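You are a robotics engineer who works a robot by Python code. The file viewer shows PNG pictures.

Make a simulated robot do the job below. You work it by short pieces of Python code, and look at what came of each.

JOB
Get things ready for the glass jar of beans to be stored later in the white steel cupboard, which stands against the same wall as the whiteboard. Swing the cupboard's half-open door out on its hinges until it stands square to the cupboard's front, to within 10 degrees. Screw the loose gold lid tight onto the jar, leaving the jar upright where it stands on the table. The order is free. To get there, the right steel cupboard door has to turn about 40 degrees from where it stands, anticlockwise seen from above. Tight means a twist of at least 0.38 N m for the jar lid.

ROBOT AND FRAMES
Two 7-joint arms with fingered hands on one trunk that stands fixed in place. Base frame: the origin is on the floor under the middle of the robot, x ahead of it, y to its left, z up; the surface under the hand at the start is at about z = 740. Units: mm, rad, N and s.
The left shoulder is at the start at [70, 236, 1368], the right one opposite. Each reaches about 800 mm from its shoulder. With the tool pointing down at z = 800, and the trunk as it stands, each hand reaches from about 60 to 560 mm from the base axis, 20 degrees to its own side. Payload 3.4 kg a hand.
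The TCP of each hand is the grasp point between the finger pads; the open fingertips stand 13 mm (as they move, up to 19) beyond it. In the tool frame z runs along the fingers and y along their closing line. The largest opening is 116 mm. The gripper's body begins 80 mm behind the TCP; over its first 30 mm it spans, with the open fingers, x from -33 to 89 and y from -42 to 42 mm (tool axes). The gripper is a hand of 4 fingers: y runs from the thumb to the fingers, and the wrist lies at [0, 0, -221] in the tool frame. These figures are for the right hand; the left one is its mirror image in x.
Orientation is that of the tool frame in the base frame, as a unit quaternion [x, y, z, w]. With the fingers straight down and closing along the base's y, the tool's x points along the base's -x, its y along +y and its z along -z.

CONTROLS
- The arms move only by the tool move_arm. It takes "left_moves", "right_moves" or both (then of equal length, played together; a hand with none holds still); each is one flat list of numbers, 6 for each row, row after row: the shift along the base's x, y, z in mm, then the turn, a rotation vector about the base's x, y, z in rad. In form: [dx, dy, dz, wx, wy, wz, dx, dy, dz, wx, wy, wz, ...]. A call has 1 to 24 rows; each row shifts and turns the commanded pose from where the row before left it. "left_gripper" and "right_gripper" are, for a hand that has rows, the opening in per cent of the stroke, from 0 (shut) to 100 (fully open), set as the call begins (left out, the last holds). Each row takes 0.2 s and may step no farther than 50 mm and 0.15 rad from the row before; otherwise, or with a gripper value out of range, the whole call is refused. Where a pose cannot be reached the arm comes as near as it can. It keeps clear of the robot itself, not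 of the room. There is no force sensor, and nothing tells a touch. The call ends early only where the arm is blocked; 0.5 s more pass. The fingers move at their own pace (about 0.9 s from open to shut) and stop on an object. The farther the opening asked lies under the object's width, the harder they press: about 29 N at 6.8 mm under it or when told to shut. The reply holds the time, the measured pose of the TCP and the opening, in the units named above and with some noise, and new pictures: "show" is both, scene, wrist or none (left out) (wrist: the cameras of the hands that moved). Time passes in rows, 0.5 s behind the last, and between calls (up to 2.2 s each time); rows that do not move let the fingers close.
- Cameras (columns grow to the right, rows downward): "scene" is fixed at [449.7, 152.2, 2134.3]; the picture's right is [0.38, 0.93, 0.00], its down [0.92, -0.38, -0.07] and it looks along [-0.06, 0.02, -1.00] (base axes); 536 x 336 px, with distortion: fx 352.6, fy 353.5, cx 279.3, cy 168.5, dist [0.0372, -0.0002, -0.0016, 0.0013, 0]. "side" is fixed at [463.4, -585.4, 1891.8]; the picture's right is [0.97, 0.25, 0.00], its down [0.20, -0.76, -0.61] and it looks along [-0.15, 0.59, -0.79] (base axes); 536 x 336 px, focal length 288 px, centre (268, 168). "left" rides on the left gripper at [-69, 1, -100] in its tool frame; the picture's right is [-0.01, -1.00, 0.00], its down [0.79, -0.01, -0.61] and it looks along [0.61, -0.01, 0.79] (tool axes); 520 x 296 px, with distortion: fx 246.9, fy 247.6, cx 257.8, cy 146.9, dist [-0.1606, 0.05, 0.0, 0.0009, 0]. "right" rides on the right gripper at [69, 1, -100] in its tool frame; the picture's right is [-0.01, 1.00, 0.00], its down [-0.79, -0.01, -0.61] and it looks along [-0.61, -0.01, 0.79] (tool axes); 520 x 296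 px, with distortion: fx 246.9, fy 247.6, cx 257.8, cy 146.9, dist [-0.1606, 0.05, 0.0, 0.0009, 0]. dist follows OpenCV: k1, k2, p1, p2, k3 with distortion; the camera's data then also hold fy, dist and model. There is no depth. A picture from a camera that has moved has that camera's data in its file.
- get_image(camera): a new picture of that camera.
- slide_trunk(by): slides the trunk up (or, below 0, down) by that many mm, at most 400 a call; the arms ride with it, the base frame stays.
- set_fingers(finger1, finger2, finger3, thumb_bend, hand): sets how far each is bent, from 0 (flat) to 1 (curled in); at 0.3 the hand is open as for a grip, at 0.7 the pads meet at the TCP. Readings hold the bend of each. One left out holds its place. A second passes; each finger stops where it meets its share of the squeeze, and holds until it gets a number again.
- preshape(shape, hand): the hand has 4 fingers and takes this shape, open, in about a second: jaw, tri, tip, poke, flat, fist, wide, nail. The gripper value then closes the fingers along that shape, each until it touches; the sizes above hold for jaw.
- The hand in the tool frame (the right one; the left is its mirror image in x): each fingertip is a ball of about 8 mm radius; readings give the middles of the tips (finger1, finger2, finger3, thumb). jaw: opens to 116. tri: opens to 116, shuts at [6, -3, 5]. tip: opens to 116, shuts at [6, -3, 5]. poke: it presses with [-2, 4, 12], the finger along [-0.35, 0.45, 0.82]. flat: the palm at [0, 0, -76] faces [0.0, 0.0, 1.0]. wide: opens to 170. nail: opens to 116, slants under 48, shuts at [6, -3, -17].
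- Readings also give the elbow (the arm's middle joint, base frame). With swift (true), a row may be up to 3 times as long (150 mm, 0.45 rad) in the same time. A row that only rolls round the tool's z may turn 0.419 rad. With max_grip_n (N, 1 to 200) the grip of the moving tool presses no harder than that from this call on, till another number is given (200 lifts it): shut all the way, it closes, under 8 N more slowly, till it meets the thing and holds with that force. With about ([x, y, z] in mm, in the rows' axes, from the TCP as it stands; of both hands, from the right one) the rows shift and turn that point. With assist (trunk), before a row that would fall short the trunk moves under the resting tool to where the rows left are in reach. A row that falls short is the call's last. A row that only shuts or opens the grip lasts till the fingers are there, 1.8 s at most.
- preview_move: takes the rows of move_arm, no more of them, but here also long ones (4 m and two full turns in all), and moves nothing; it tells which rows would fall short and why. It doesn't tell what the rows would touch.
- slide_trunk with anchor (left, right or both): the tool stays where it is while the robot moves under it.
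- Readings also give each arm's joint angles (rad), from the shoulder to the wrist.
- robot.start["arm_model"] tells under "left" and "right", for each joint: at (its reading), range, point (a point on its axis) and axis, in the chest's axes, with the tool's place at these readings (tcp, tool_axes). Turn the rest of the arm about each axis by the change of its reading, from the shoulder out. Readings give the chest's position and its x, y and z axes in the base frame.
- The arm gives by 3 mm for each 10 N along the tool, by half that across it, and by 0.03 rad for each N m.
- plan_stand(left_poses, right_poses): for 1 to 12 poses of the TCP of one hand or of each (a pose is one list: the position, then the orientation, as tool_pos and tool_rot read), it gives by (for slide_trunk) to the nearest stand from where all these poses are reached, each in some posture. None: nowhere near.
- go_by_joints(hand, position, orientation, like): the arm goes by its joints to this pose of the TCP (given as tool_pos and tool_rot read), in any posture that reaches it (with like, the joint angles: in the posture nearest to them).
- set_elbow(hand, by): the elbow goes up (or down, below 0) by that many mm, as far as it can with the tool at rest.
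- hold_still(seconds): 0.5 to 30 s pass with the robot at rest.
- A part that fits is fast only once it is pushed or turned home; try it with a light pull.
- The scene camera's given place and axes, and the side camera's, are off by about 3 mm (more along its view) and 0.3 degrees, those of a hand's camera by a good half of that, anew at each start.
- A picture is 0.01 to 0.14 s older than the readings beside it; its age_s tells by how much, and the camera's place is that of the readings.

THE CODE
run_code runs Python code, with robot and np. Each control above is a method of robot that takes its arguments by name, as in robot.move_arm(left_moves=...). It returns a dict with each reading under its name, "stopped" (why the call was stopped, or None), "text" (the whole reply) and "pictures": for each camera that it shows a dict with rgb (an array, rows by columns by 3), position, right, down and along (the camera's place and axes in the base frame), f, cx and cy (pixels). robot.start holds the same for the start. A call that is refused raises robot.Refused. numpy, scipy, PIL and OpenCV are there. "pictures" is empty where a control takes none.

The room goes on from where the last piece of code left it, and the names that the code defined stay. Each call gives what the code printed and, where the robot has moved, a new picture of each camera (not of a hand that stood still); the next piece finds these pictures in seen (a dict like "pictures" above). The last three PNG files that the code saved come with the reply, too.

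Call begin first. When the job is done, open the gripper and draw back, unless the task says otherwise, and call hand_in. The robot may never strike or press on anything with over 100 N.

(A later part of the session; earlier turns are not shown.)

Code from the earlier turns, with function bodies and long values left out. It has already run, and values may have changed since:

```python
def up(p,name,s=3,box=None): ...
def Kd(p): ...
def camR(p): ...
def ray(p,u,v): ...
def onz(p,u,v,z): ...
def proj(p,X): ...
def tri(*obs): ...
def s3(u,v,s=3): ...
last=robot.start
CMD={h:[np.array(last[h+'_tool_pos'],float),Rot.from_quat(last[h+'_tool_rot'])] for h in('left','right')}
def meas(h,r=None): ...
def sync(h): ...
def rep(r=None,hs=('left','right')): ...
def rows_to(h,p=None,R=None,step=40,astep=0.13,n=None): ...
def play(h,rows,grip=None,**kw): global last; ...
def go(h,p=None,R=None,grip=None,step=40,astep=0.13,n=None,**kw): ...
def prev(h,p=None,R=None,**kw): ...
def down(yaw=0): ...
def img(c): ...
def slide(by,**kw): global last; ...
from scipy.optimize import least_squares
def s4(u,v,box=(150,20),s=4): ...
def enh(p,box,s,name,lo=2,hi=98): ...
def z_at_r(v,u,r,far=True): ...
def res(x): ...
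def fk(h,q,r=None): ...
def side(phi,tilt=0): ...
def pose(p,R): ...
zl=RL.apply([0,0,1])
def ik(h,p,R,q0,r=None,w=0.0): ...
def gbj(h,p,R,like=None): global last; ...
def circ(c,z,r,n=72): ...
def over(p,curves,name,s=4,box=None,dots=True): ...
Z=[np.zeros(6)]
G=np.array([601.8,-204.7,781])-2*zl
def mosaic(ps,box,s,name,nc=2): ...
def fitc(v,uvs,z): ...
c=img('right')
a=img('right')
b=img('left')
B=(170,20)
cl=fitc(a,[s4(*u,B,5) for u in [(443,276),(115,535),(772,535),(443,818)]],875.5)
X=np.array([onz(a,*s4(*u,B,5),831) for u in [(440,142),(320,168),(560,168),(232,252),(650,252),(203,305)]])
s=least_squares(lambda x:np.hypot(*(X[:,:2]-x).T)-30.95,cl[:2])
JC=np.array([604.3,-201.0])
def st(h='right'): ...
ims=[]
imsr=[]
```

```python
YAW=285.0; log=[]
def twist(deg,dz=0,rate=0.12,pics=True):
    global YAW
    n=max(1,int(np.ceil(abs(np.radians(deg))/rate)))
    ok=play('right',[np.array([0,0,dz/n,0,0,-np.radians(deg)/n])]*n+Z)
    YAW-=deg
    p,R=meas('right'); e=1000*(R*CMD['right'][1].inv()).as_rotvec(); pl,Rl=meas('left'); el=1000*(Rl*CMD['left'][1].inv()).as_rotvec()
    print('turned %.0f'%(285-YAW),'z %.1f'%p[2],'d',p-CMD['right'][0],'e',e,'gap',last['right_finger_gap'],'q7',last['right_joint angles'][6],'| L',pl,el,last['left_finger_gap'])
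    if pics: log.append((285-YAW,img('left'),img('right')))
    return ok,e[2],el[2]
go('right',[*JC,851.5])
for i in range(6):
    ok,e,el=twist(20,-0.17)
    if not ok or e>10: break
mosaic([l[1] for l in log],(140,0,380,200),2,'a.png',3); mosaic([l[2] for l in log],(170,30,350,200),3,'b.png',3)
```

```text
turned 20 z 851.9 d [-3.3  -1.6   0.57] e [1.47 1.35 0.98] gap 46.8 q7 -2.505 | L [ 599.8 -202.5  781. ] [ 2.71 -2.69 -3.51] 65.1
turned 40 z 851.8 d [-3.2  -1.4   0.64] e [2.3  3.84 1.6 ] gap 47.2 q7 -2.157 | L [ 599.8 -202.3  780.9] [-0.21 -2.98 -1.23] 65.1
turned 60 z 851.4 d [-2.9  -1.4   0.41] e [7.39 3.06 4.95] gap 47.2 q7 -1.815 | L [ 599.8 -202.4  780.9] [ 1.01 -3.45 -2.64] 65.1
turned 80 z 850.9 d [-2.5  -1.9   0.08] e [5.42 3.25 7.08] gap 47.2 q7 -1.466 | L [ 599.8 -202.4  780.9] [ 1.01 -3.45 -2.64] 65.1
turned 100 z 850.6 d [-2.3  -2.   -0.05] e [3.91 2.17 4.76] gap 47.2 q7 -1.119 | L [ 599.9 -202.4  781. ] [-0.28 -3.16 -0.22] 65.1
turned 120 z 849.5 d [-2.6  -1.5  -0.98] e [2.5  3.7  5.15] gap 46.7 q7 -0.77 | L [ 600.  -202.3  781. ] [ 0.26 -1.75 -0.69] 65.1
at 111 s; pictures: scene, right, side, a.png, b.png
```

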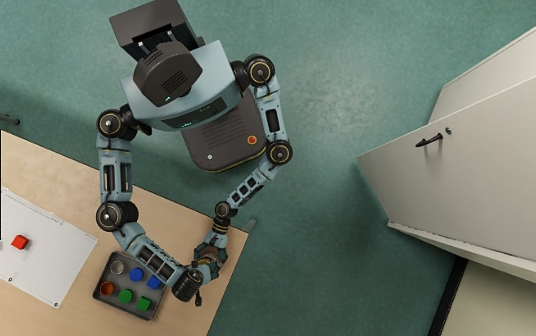

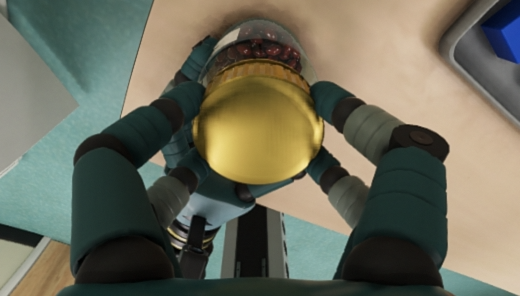

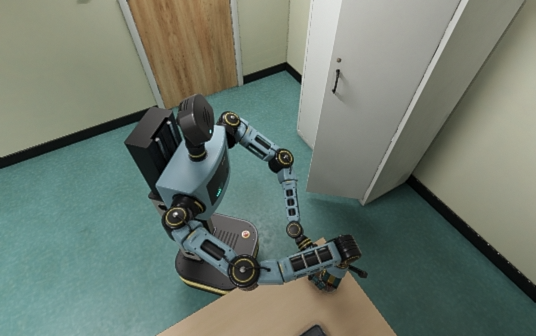

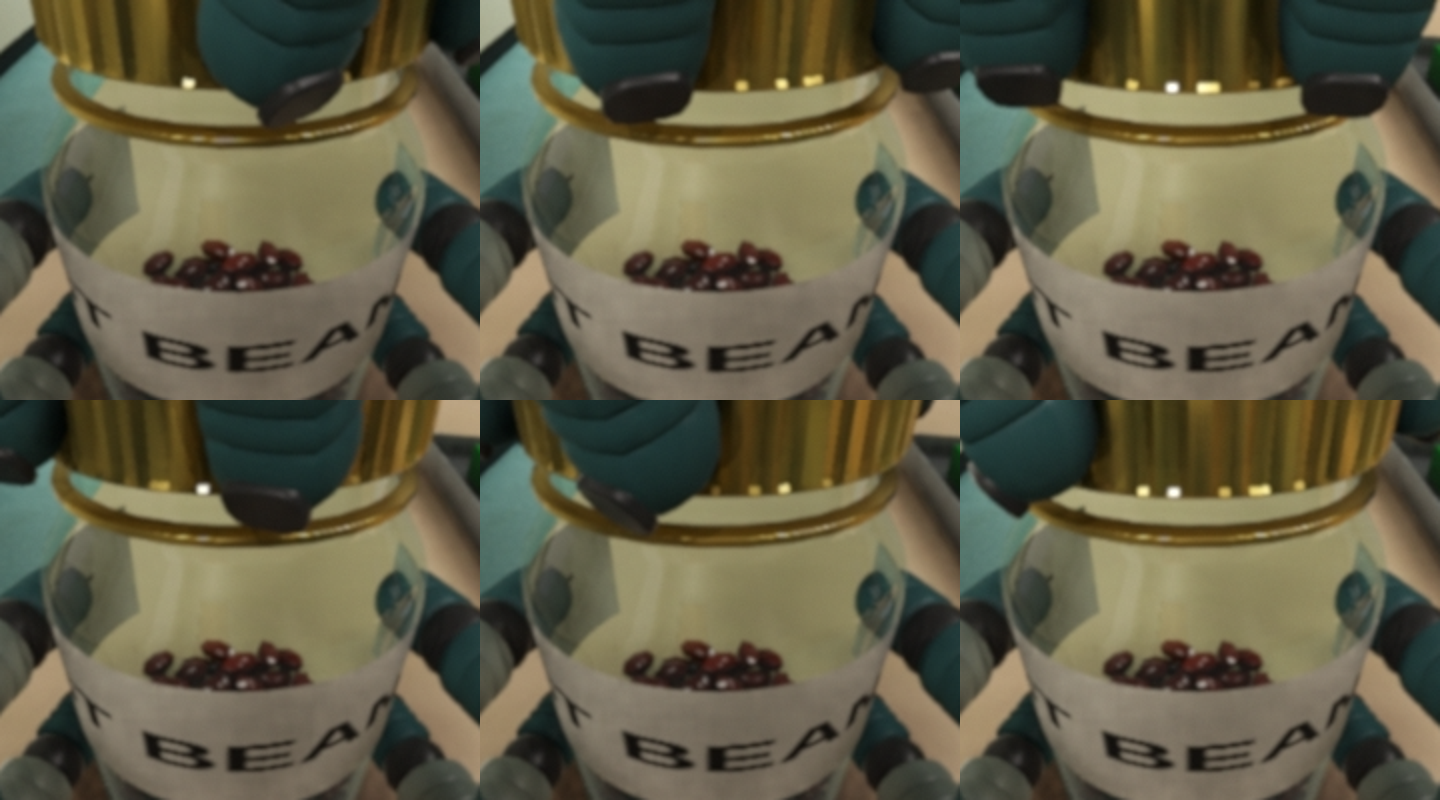

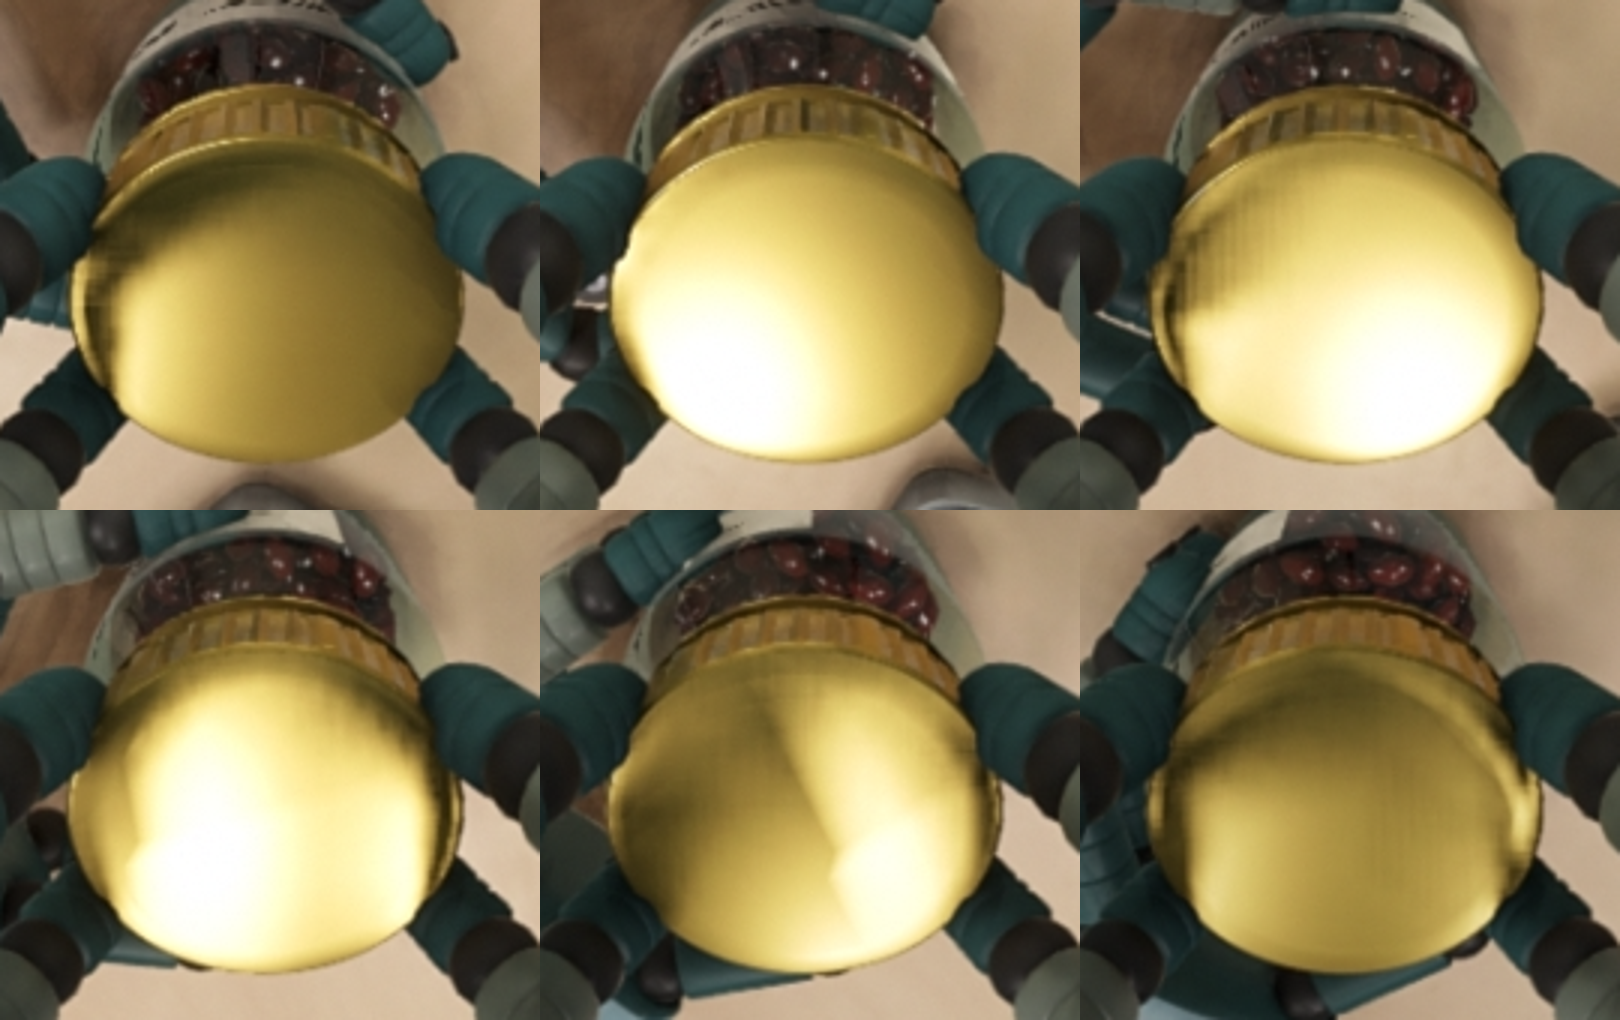

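```python
go('right',CMD['right'][0]+[0,0,-0.8])
n0=len(log)
for i in range(12):
    ok,e,el=twist(15,-0.17)
    if not ok or e>12 or el<-9: break
mosaic([l[1] for l in log[n0:]][-6:],(140,0,380,200),2,'a.png',3); mosaic([l[2] for l in log[n0:]][-6:],(170,30,350,200),3,'b.png',3)
```

```text
turned 135 z 849.2 d [-2.7  -1.6  -0.31] e [0.52 1.93 1.62] gap 46.9 q7 -0.504 | L [ 599.9 -202.3  781. ] [ 0.26 -1.75 -0.69] 65.3
turned 150 z 849.0 d [-2.7  -1.7  -0.34] e [ 2.93 -3.38  1.36] gap 46.8 q7 -0.237 | L [ 599.9 -202.3  781. ] [ 1.48 -2.22 -2.1 ] 65.3
turned 165 z 849.1 d [-2.5  -1.8  -0.07] e [ 2.2  -8.2   1.71] gap 46.8 q7 0.03 | L [ 599.7 -202.3  781. ] [-0.75 -4.39 -0.76] 65.0
turned 180 z 848.8 d [-2.4 -1.8 -0.2] e [ 0.74 -5.61  2.  ] gap 47.2 q7 0.286 | L [ 599.7 -202.3  781. ] [-0.75 -4.39 -0.76] 65.0
turned 195 z 848.7 d [-2.1  -1.9  -0.13] e [-1.41 -7.07  0.  ] gap 46.8 q7 0.55 | L [ 599.8 -202.3  781. ] [ 2.03 -0.81 -2.57] 65.0
turned 210 z 848.7 d [-2.1  -1.4   0.04] e [ 1.22 -1.59  3.61] gap 46.8 q7 0.808 | L [ 599.7 -202.3  781. ] [ 1.48 -2.22 -2.1 ] 65.0
turned 225 z 848.5 d [-2.   -1.4   0.01] e [-2.46 -3.73 -2.71] gap 46.8 q7 1.077 | L [ 599.7 -202.3  781. ] [ 1.48 -2.22 -2.1 ] 65.0
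turned 240 z 848.2 d [-2.2  -1.5  -0.12] e [ 1.21 -8.16  3.11] gap 46.8 q7 1.337 | L [ 600.5 -201.3  780.1] [ 1.01 -3.45 -2.64] 65.0
turned 255 z 849.9 d [-2.5  -2.    1.75] e [ 0.52 -1.93  6.62] gap 47.0 q7 1.587 | L [ 600.6 -201.3  780.1] [ 1.19 -1.9  -8.38] 65.3
turned 270 z 848.5 d [-3.8   0.7   0.52] e [-3.71 -2.51 19.17] gap 47.5 q7 1.838 | L [ 600.5 -201.   780.1] [  0.71  -1.5  -17.29] 65.0
at 127 s; pictures: scene, right, side, a.png, b.png
```

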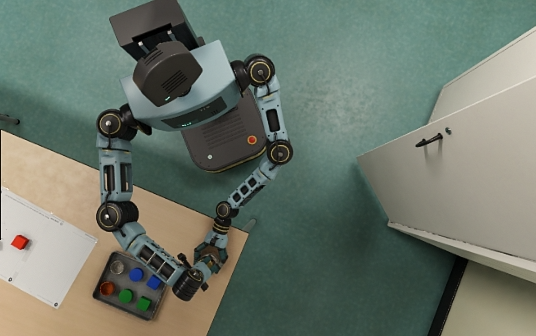

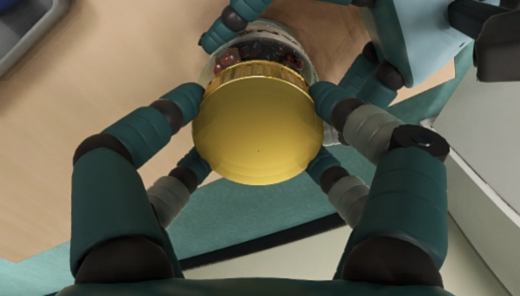

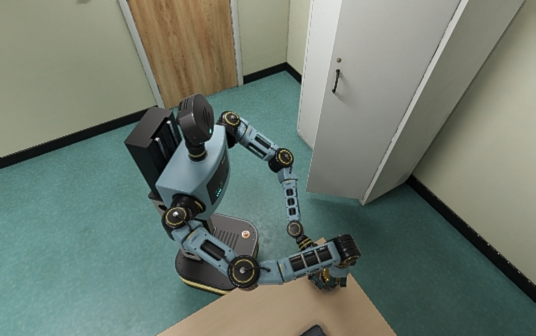

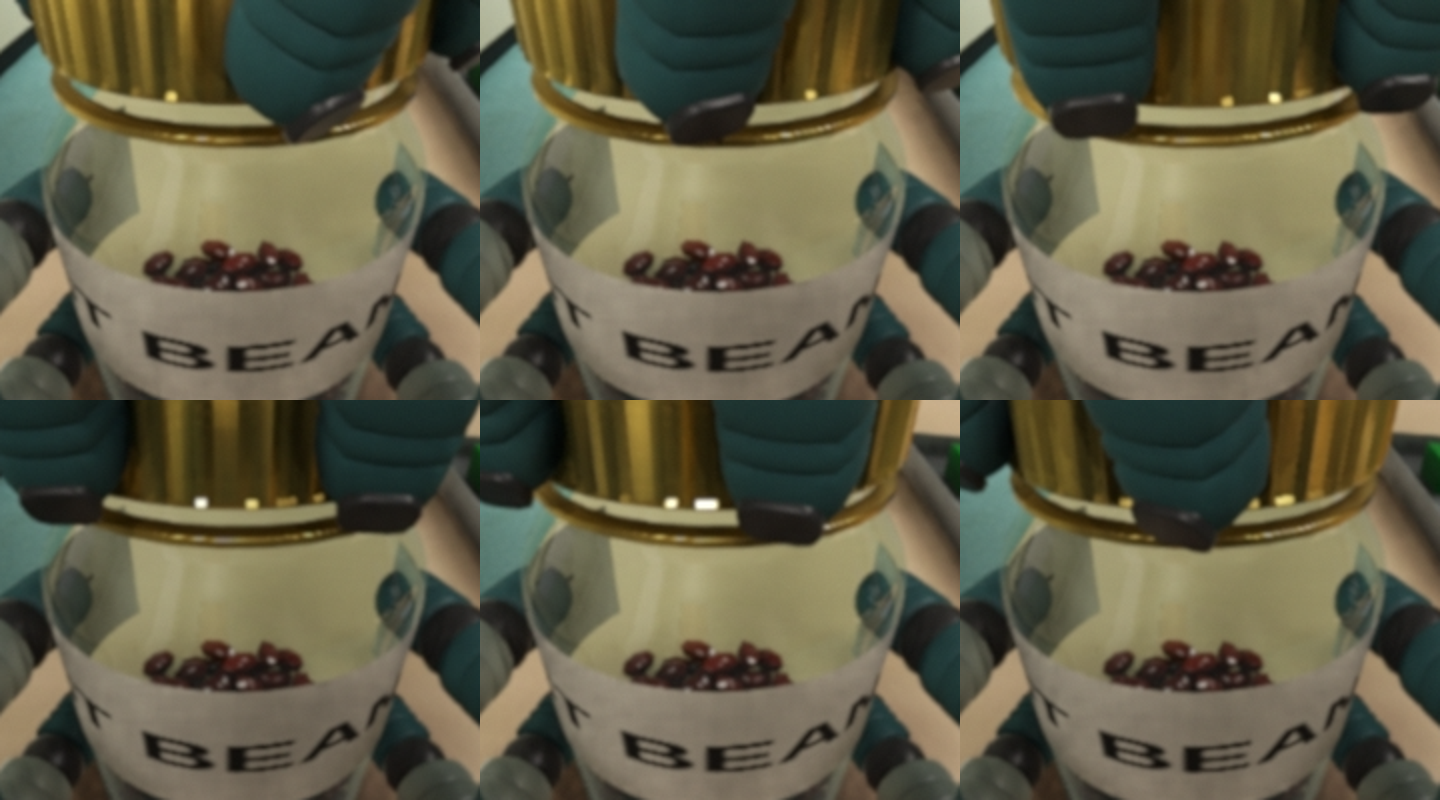

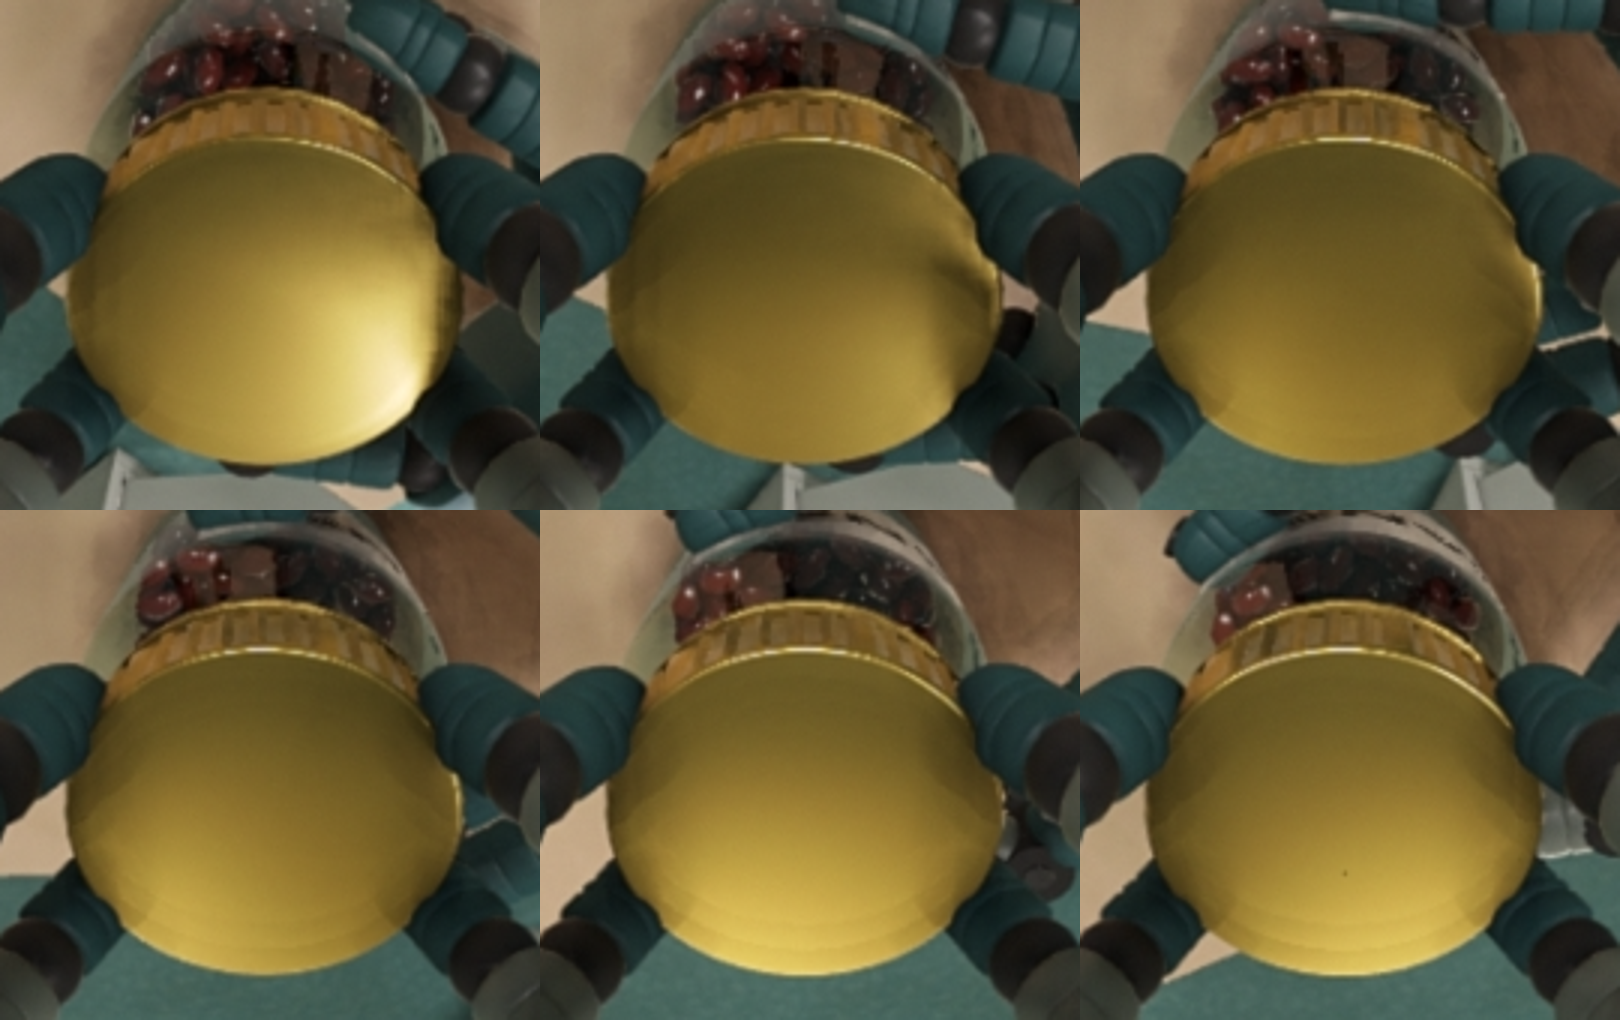

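```python
n0=len(log)-1
for i in range(3):
    ok,e,el=twist(4,0)
    if not ok or e>25 or el<-24: break
last=robot.hold_still(seconds=1.0); rep()
mosaic([l[1] for l in log[n0:]][-6:],(140,0,380,200),3,'a.png',2); mosaic([l[2] for l in log[n0:]][-6:],(200,40,320,100),6,'b.png',2)
```

```text
turned 274 z 848.4 d [-3.8   0.9   0.42] e [-3.79 -2.37 26.46] gap 47.7 q7 1.902 | L [ 600.5 -200.9  780.1] [  0.24  -2.73 -17.84] 64.9
t 128.7 stopped None chest [2.2, -0.7, 1038.9]
  left [ 600.5 -200.9  780.2] dpos [ 0.17  2.47 -1.08] drot(mrad) [ -1.17  -2.19 -19.07] gap 64.9 q [1.086, 0.003, -1.67, 1.127, 2.464, 0.469, 0.361] elbow [311.8, 209.9, 908.6]
  right [ 600.5 -200.1  848.4] dpos [-3.8   0.9   0.42] drot(mrad) [-3.79 -2.37 26.46] gap 47.7 q [1.531, 0.464, -1.374, 1.026, -1.703, 1.705, 1.902] elbow [328.8, -333.6, 1037.4]
at 129 s; pictures: scene, right, side, a.png, b.png
```

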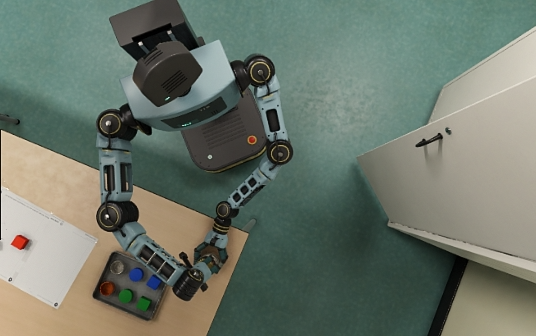

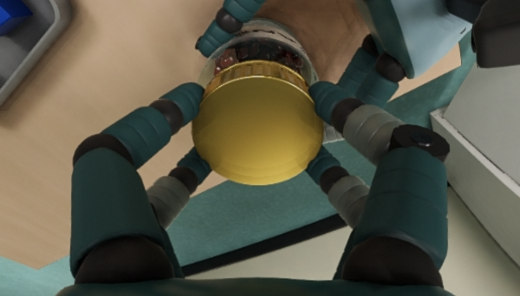

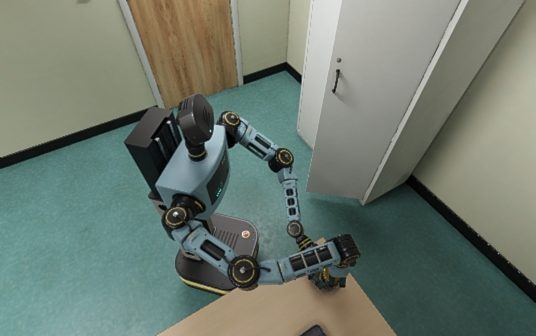

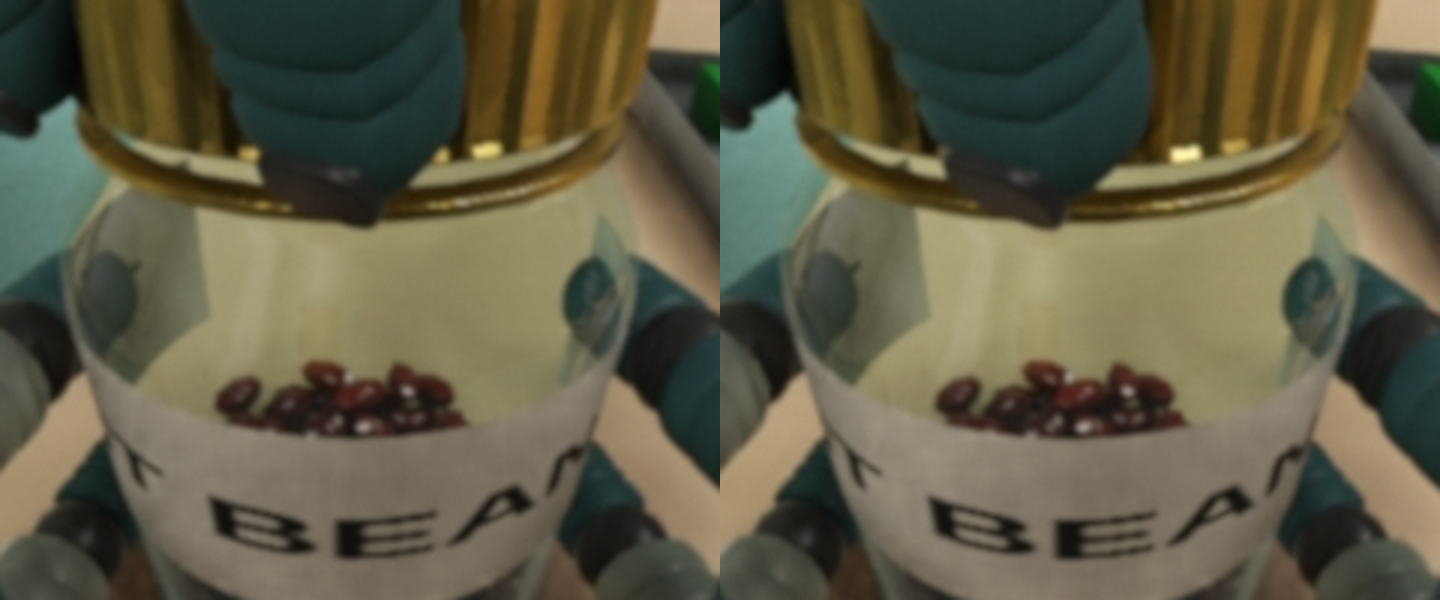

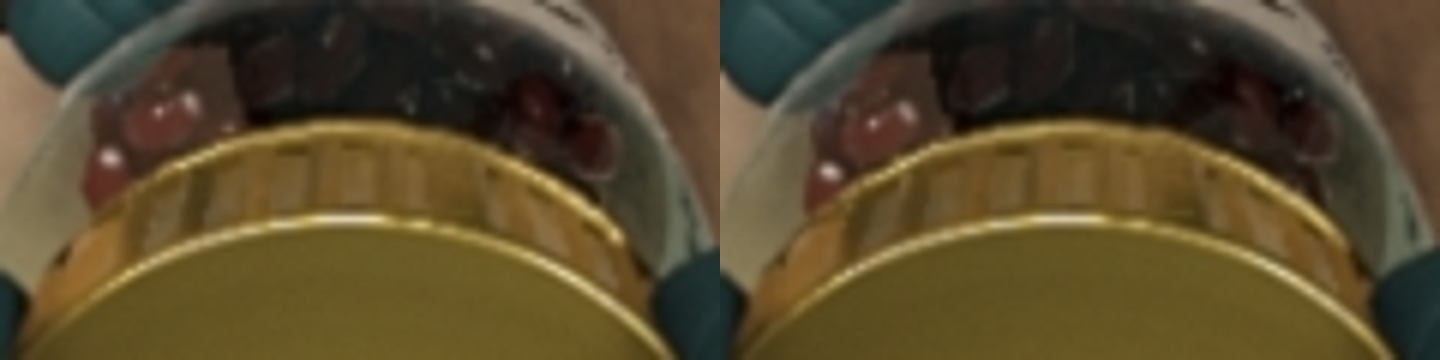

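```python
play('right',Z*3,grip=72); rep()
a=img('left')
go('right',CMD['right'][0]+[0,0,90],step=15); rep()
b=img('left'); c=img('right')
mosaic([a,b],(140,0,380,250),3,'a.png',2); up(c,'b.png',5,(170,0,350,150))
```

```text
t 130.2 stopped None chest [3.7, -1.1, 1038.6]
  left [ 601.2 -202.2  779.9] dpos [ 0.87  1.17 -1.38] drot(mrad) [ 1.67 -2.29  0.53] gap 65.0 q [1.086, -0.003, -1.674, 1.129, 2.485, 0.497, 0.344] elbow [310.4, 207.3, 908.9]
  right [ 601.8 -202.7  843.7] dpos [-2.5  -1.7  -4.28] drot(mrad) [-3.98 -0.38 -1.61] gap 82.6 q [1.524, 0.464, -1.375, 1.026, -1.703, 1.7, 1.929] elbow [324.9, -334.6, 1033.9]
t 132.0 stopped None chest [3.7, -1.0, 1038.6]
  left [ 601.2 -202.1  779.9] dpos [ 0.87  1.27 -1.38] drot(mrad) [ 1.67 -2.29  0.53] gap 65.0 q [1.086, -0.003, -1.674, 1.129, 2.485, 0.497, 0.346] elbow [310.7, 204.3, 909.3]
  right [ 602.2 -202.2  934.8] dpos [-2.1  -1.2  -3.18] drot(mrad) [-0.19  1.99 -3.79] gap 82.6 q [1.682, 0.408, -1.333, 0.92, -1.663, 1.855, 1.892] elbow [328.3, -321.3, 1076.2]
at 132 s; pictures: scene, right, side, a.png, b.png
```

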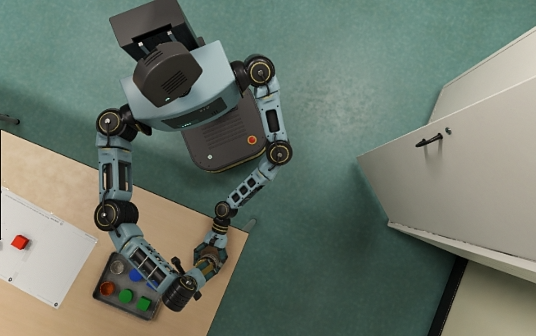

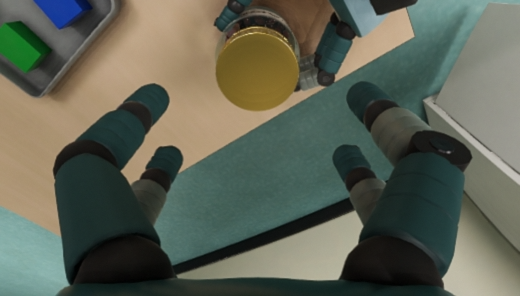

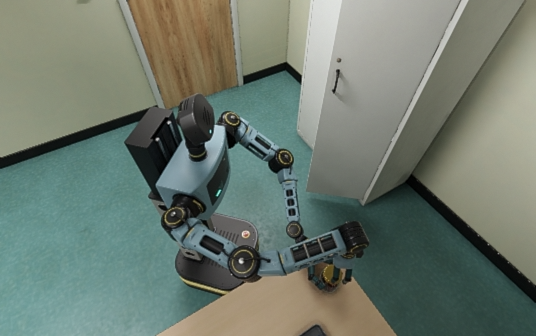

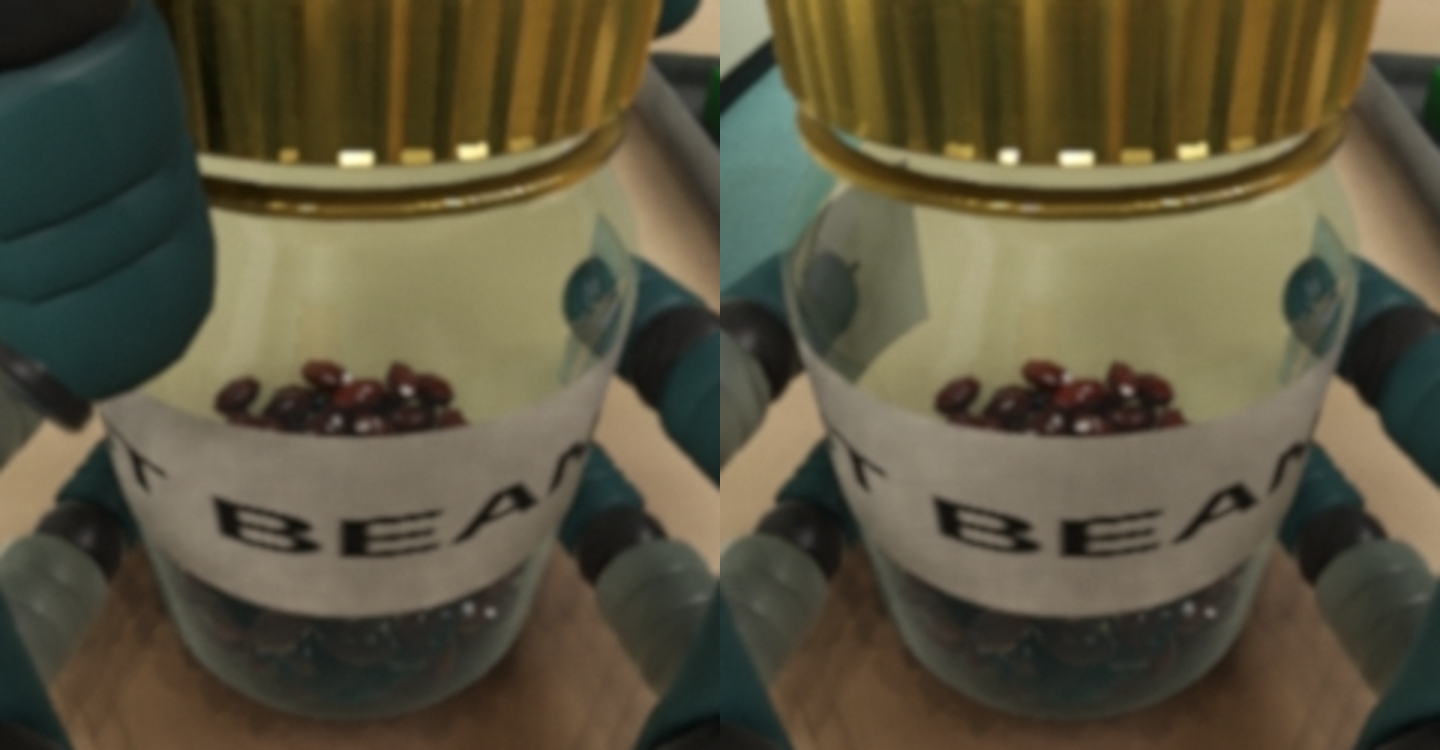

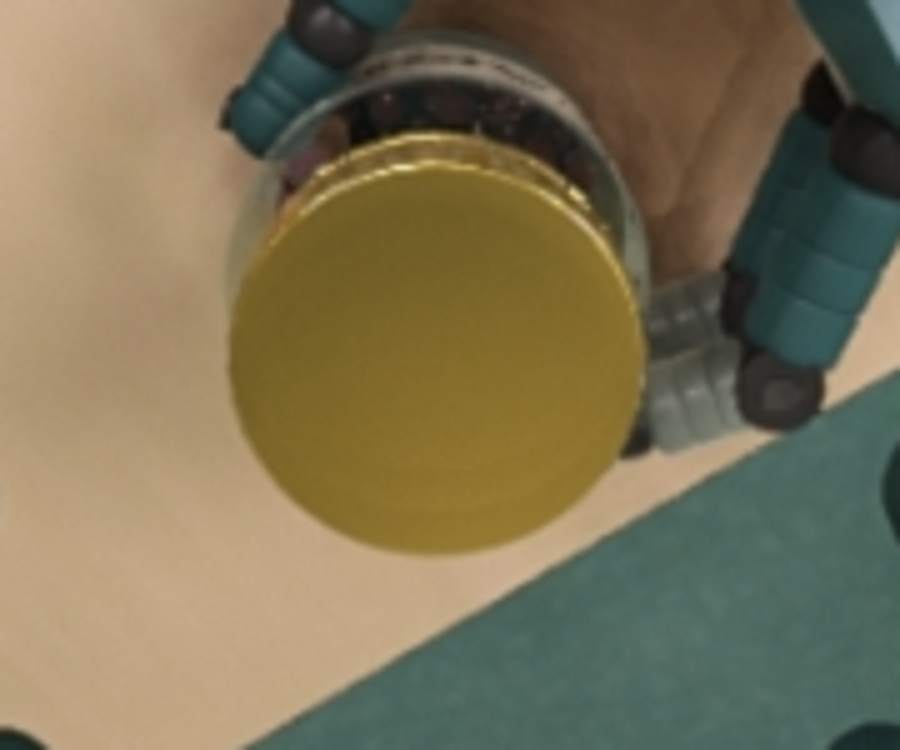

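```python
go('right',[*JC,865],step=15); go('right',[*JC,851.5],step=5); play('right',Z*2); st()
play('right',Z*2,grip=56); play('right',Z*4,grip=0,max_grip_n=6); play('right',Z*3,grip=0,max_grip_n=20); st()
n0=len(log)
twist(0.001)
for i in range(4):
    ok,e,el=twist(1.0,0)
    if not ok or e>19 or el<-19: break
mosaic([l[1] for l in log[n0:]],(140,0,380,200),2,'a.png',3)
```

```text
cmd z 851.5 d [-3.  -2.4 -6.2] drot [-0.19  1.99 -3.79] gap 82.6 tipz [3.9, 3.6, 3.8, 3.7] q7 1.93 | L [ 601.2 -202.1  779.9]
cmd z 851.5 d [-2.9 -2.4 -6.4] drot [-0.19  1.99 -1.61] gap 48.0 tipz [4.5, 3.9, 4.1, 3.5] q7 1.929 | L [ 601.2 -202.   779.9]
turned 274 z 845.1 d [-2.9 -2.4 -6.4] e [ 0.    0.   -1.59] gap 48.0 q7 1.929 | L [ 601.2 -202.   779.9] [-0.21 -2.98 -1.23] 65.0
turned 275 z 847.0 d [-2.5 -2.5 -4.5] e [-0.17  1.99  3.73] gap 48.0 q7 1.943 | L [ 601.1 -201.7  779.9] [-1.26 -0.96 -5.57] 65.0
turned 276 z 847.2 d [-2.6 -2.1 -4.3] e [-0.31  3.99  5.07] gap 48.0 q7 1.958 | L [ 601.6 -201.8  781.1] [-0.91  0.52 -8.67] 64.9
turned 277 z 848.1 d [-2.1 -1.5 -3.4] e [-4.27  3.71 12.55] gap 48.0 q7 1.97 | L [ 601.5 -201.7  781.2] [ -1.27   0.66 -13.93] 64.9
turned 278 z 848.1 d [-1.9 -2.  -3.4] e [-2.24  3.87 19.89] gap 48.0 q7 1.977 | L [ 601.5 -202.   781.2] [ -3.15  -0.02 -15.7 ] 64.9
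at 143 s; pictures: scene, right, side, a.png
```

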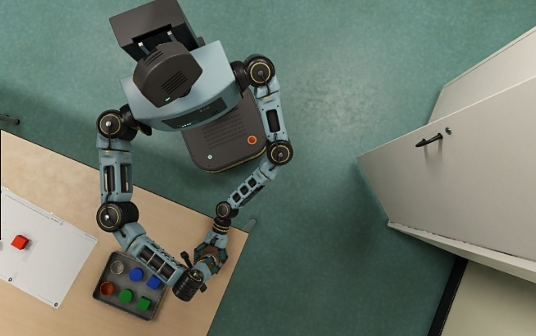

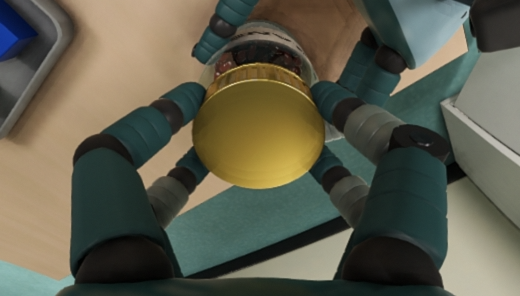

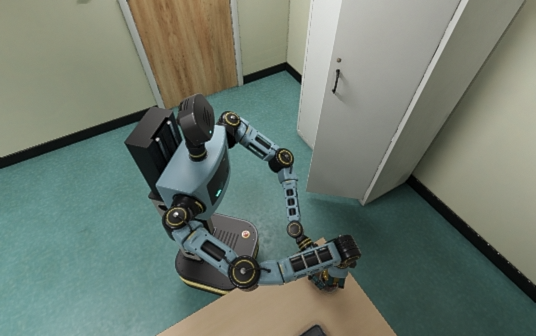

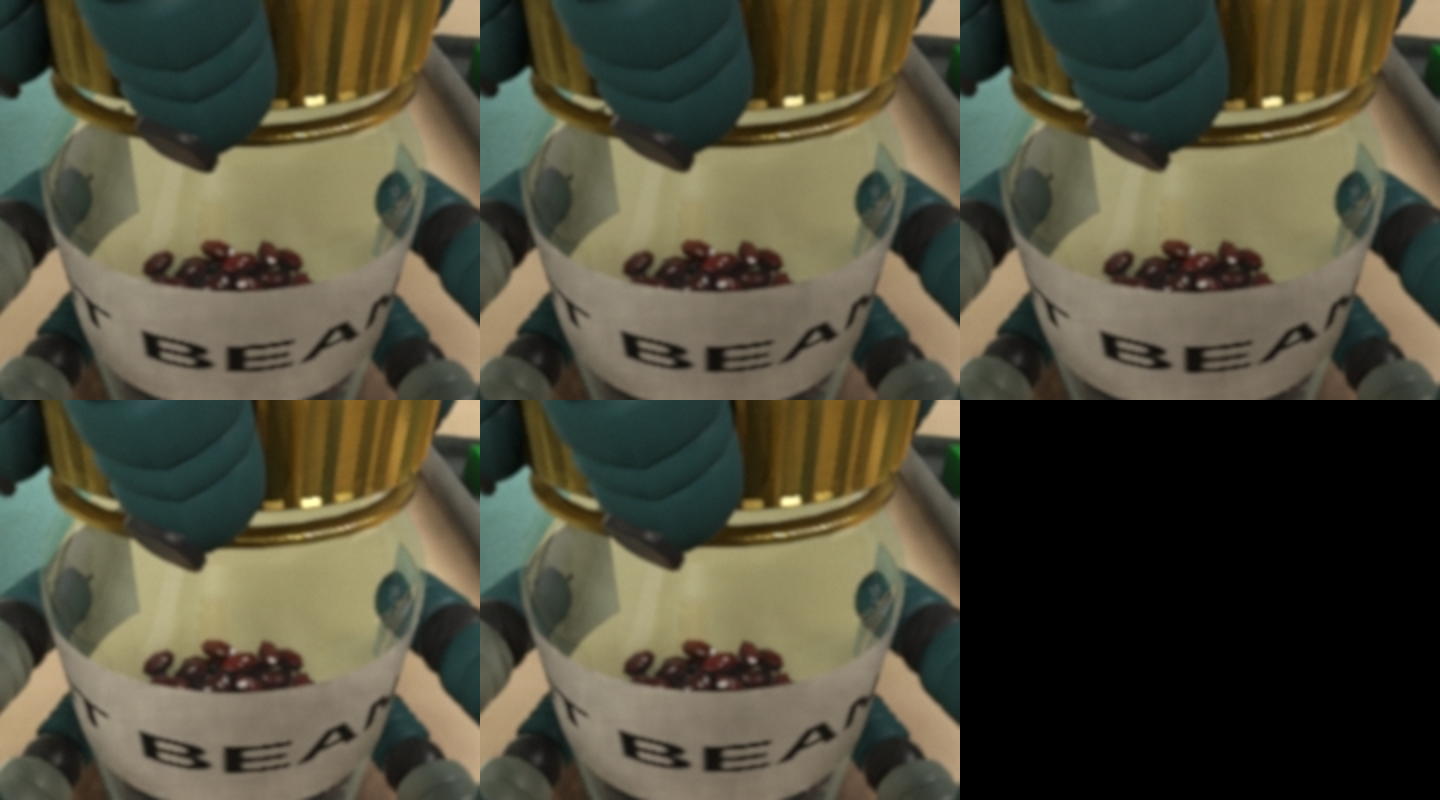

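```python
play('right',Z*3,grip=75)
go('right',CMD['right'][0]+[0,0,100],step=15)
go('right',[480,-330,970],down(11),step=30)
play('left',Z*2,grip=70); play('left',Z*3,grip=100); print(last['left_finger_gap'])
go('left',G-120*zl,step=15); rep()
go('left',CMD['left'][0]+[0,0,40]); 
up(img('left'),'a.png',3)
```

```text
116.0
t 153.8 stopped None chest [4.2, -1.7, 1039.2]
  left [ 512.2 -124.4  798.8] dpos [ 0.18 -0.54  0.82] drot(mrad) [ 2.14 -1.07  1.07] gap 116.0 q [1.096, 0.387, -1.749, 1.789, 2.578, 0.763, 0.19] elbow [301.1, 314.1, 914.3]
  right [ 478.  -331.4  965.8] dpos [-2.  -1.4 -4.2] drot(mrad) [-3.98 -0.38 -3.79] gap 86.7 q [1.784, 1.059, -1.386, 1.611, -1.45, 1.936, 1.965] elbow [226.2, -463.1, 1075.7]
at 155 s; pictures: scene, right, left, side, a.png
```

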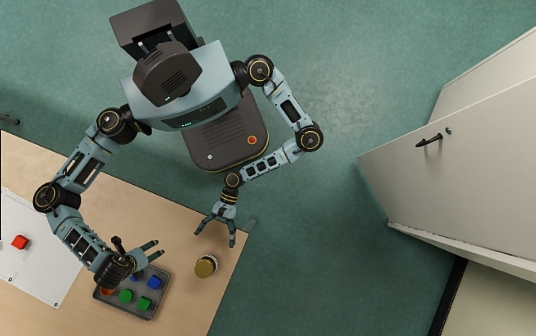

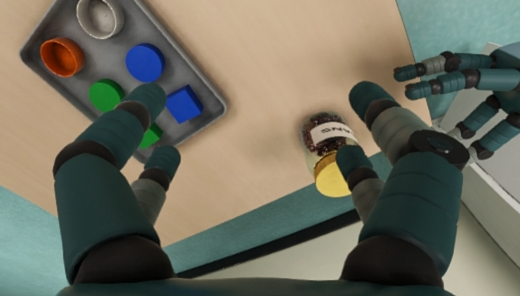

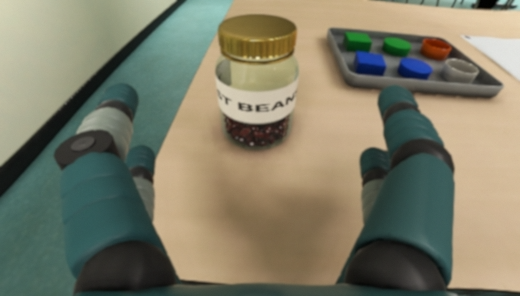

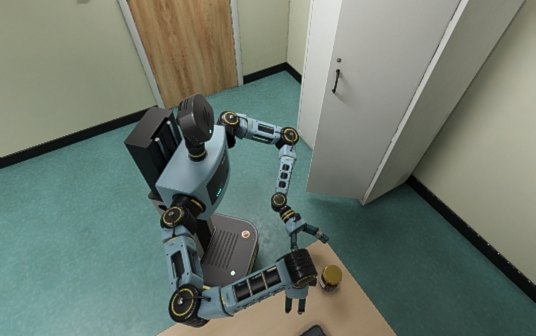

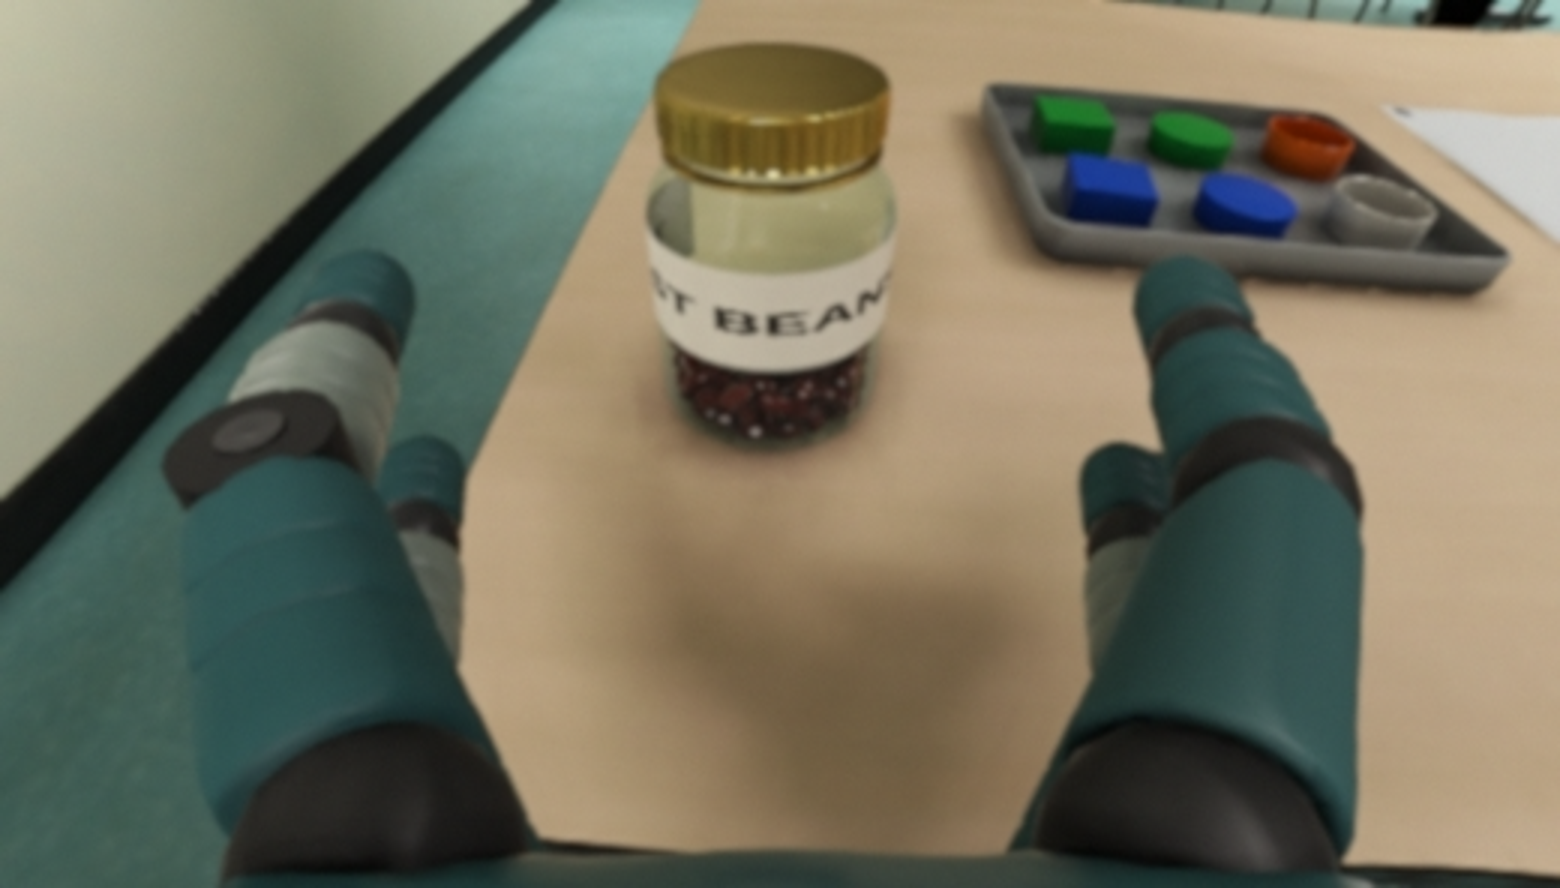

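```python
S1=img('scene'); D1=img('side')
up(S1,'a.png',6,(336,10,536,300)); up(D1,'b.png',6,(280,0,480,220))
```

```text
at 155 s; pictures: a.png, b.png
```

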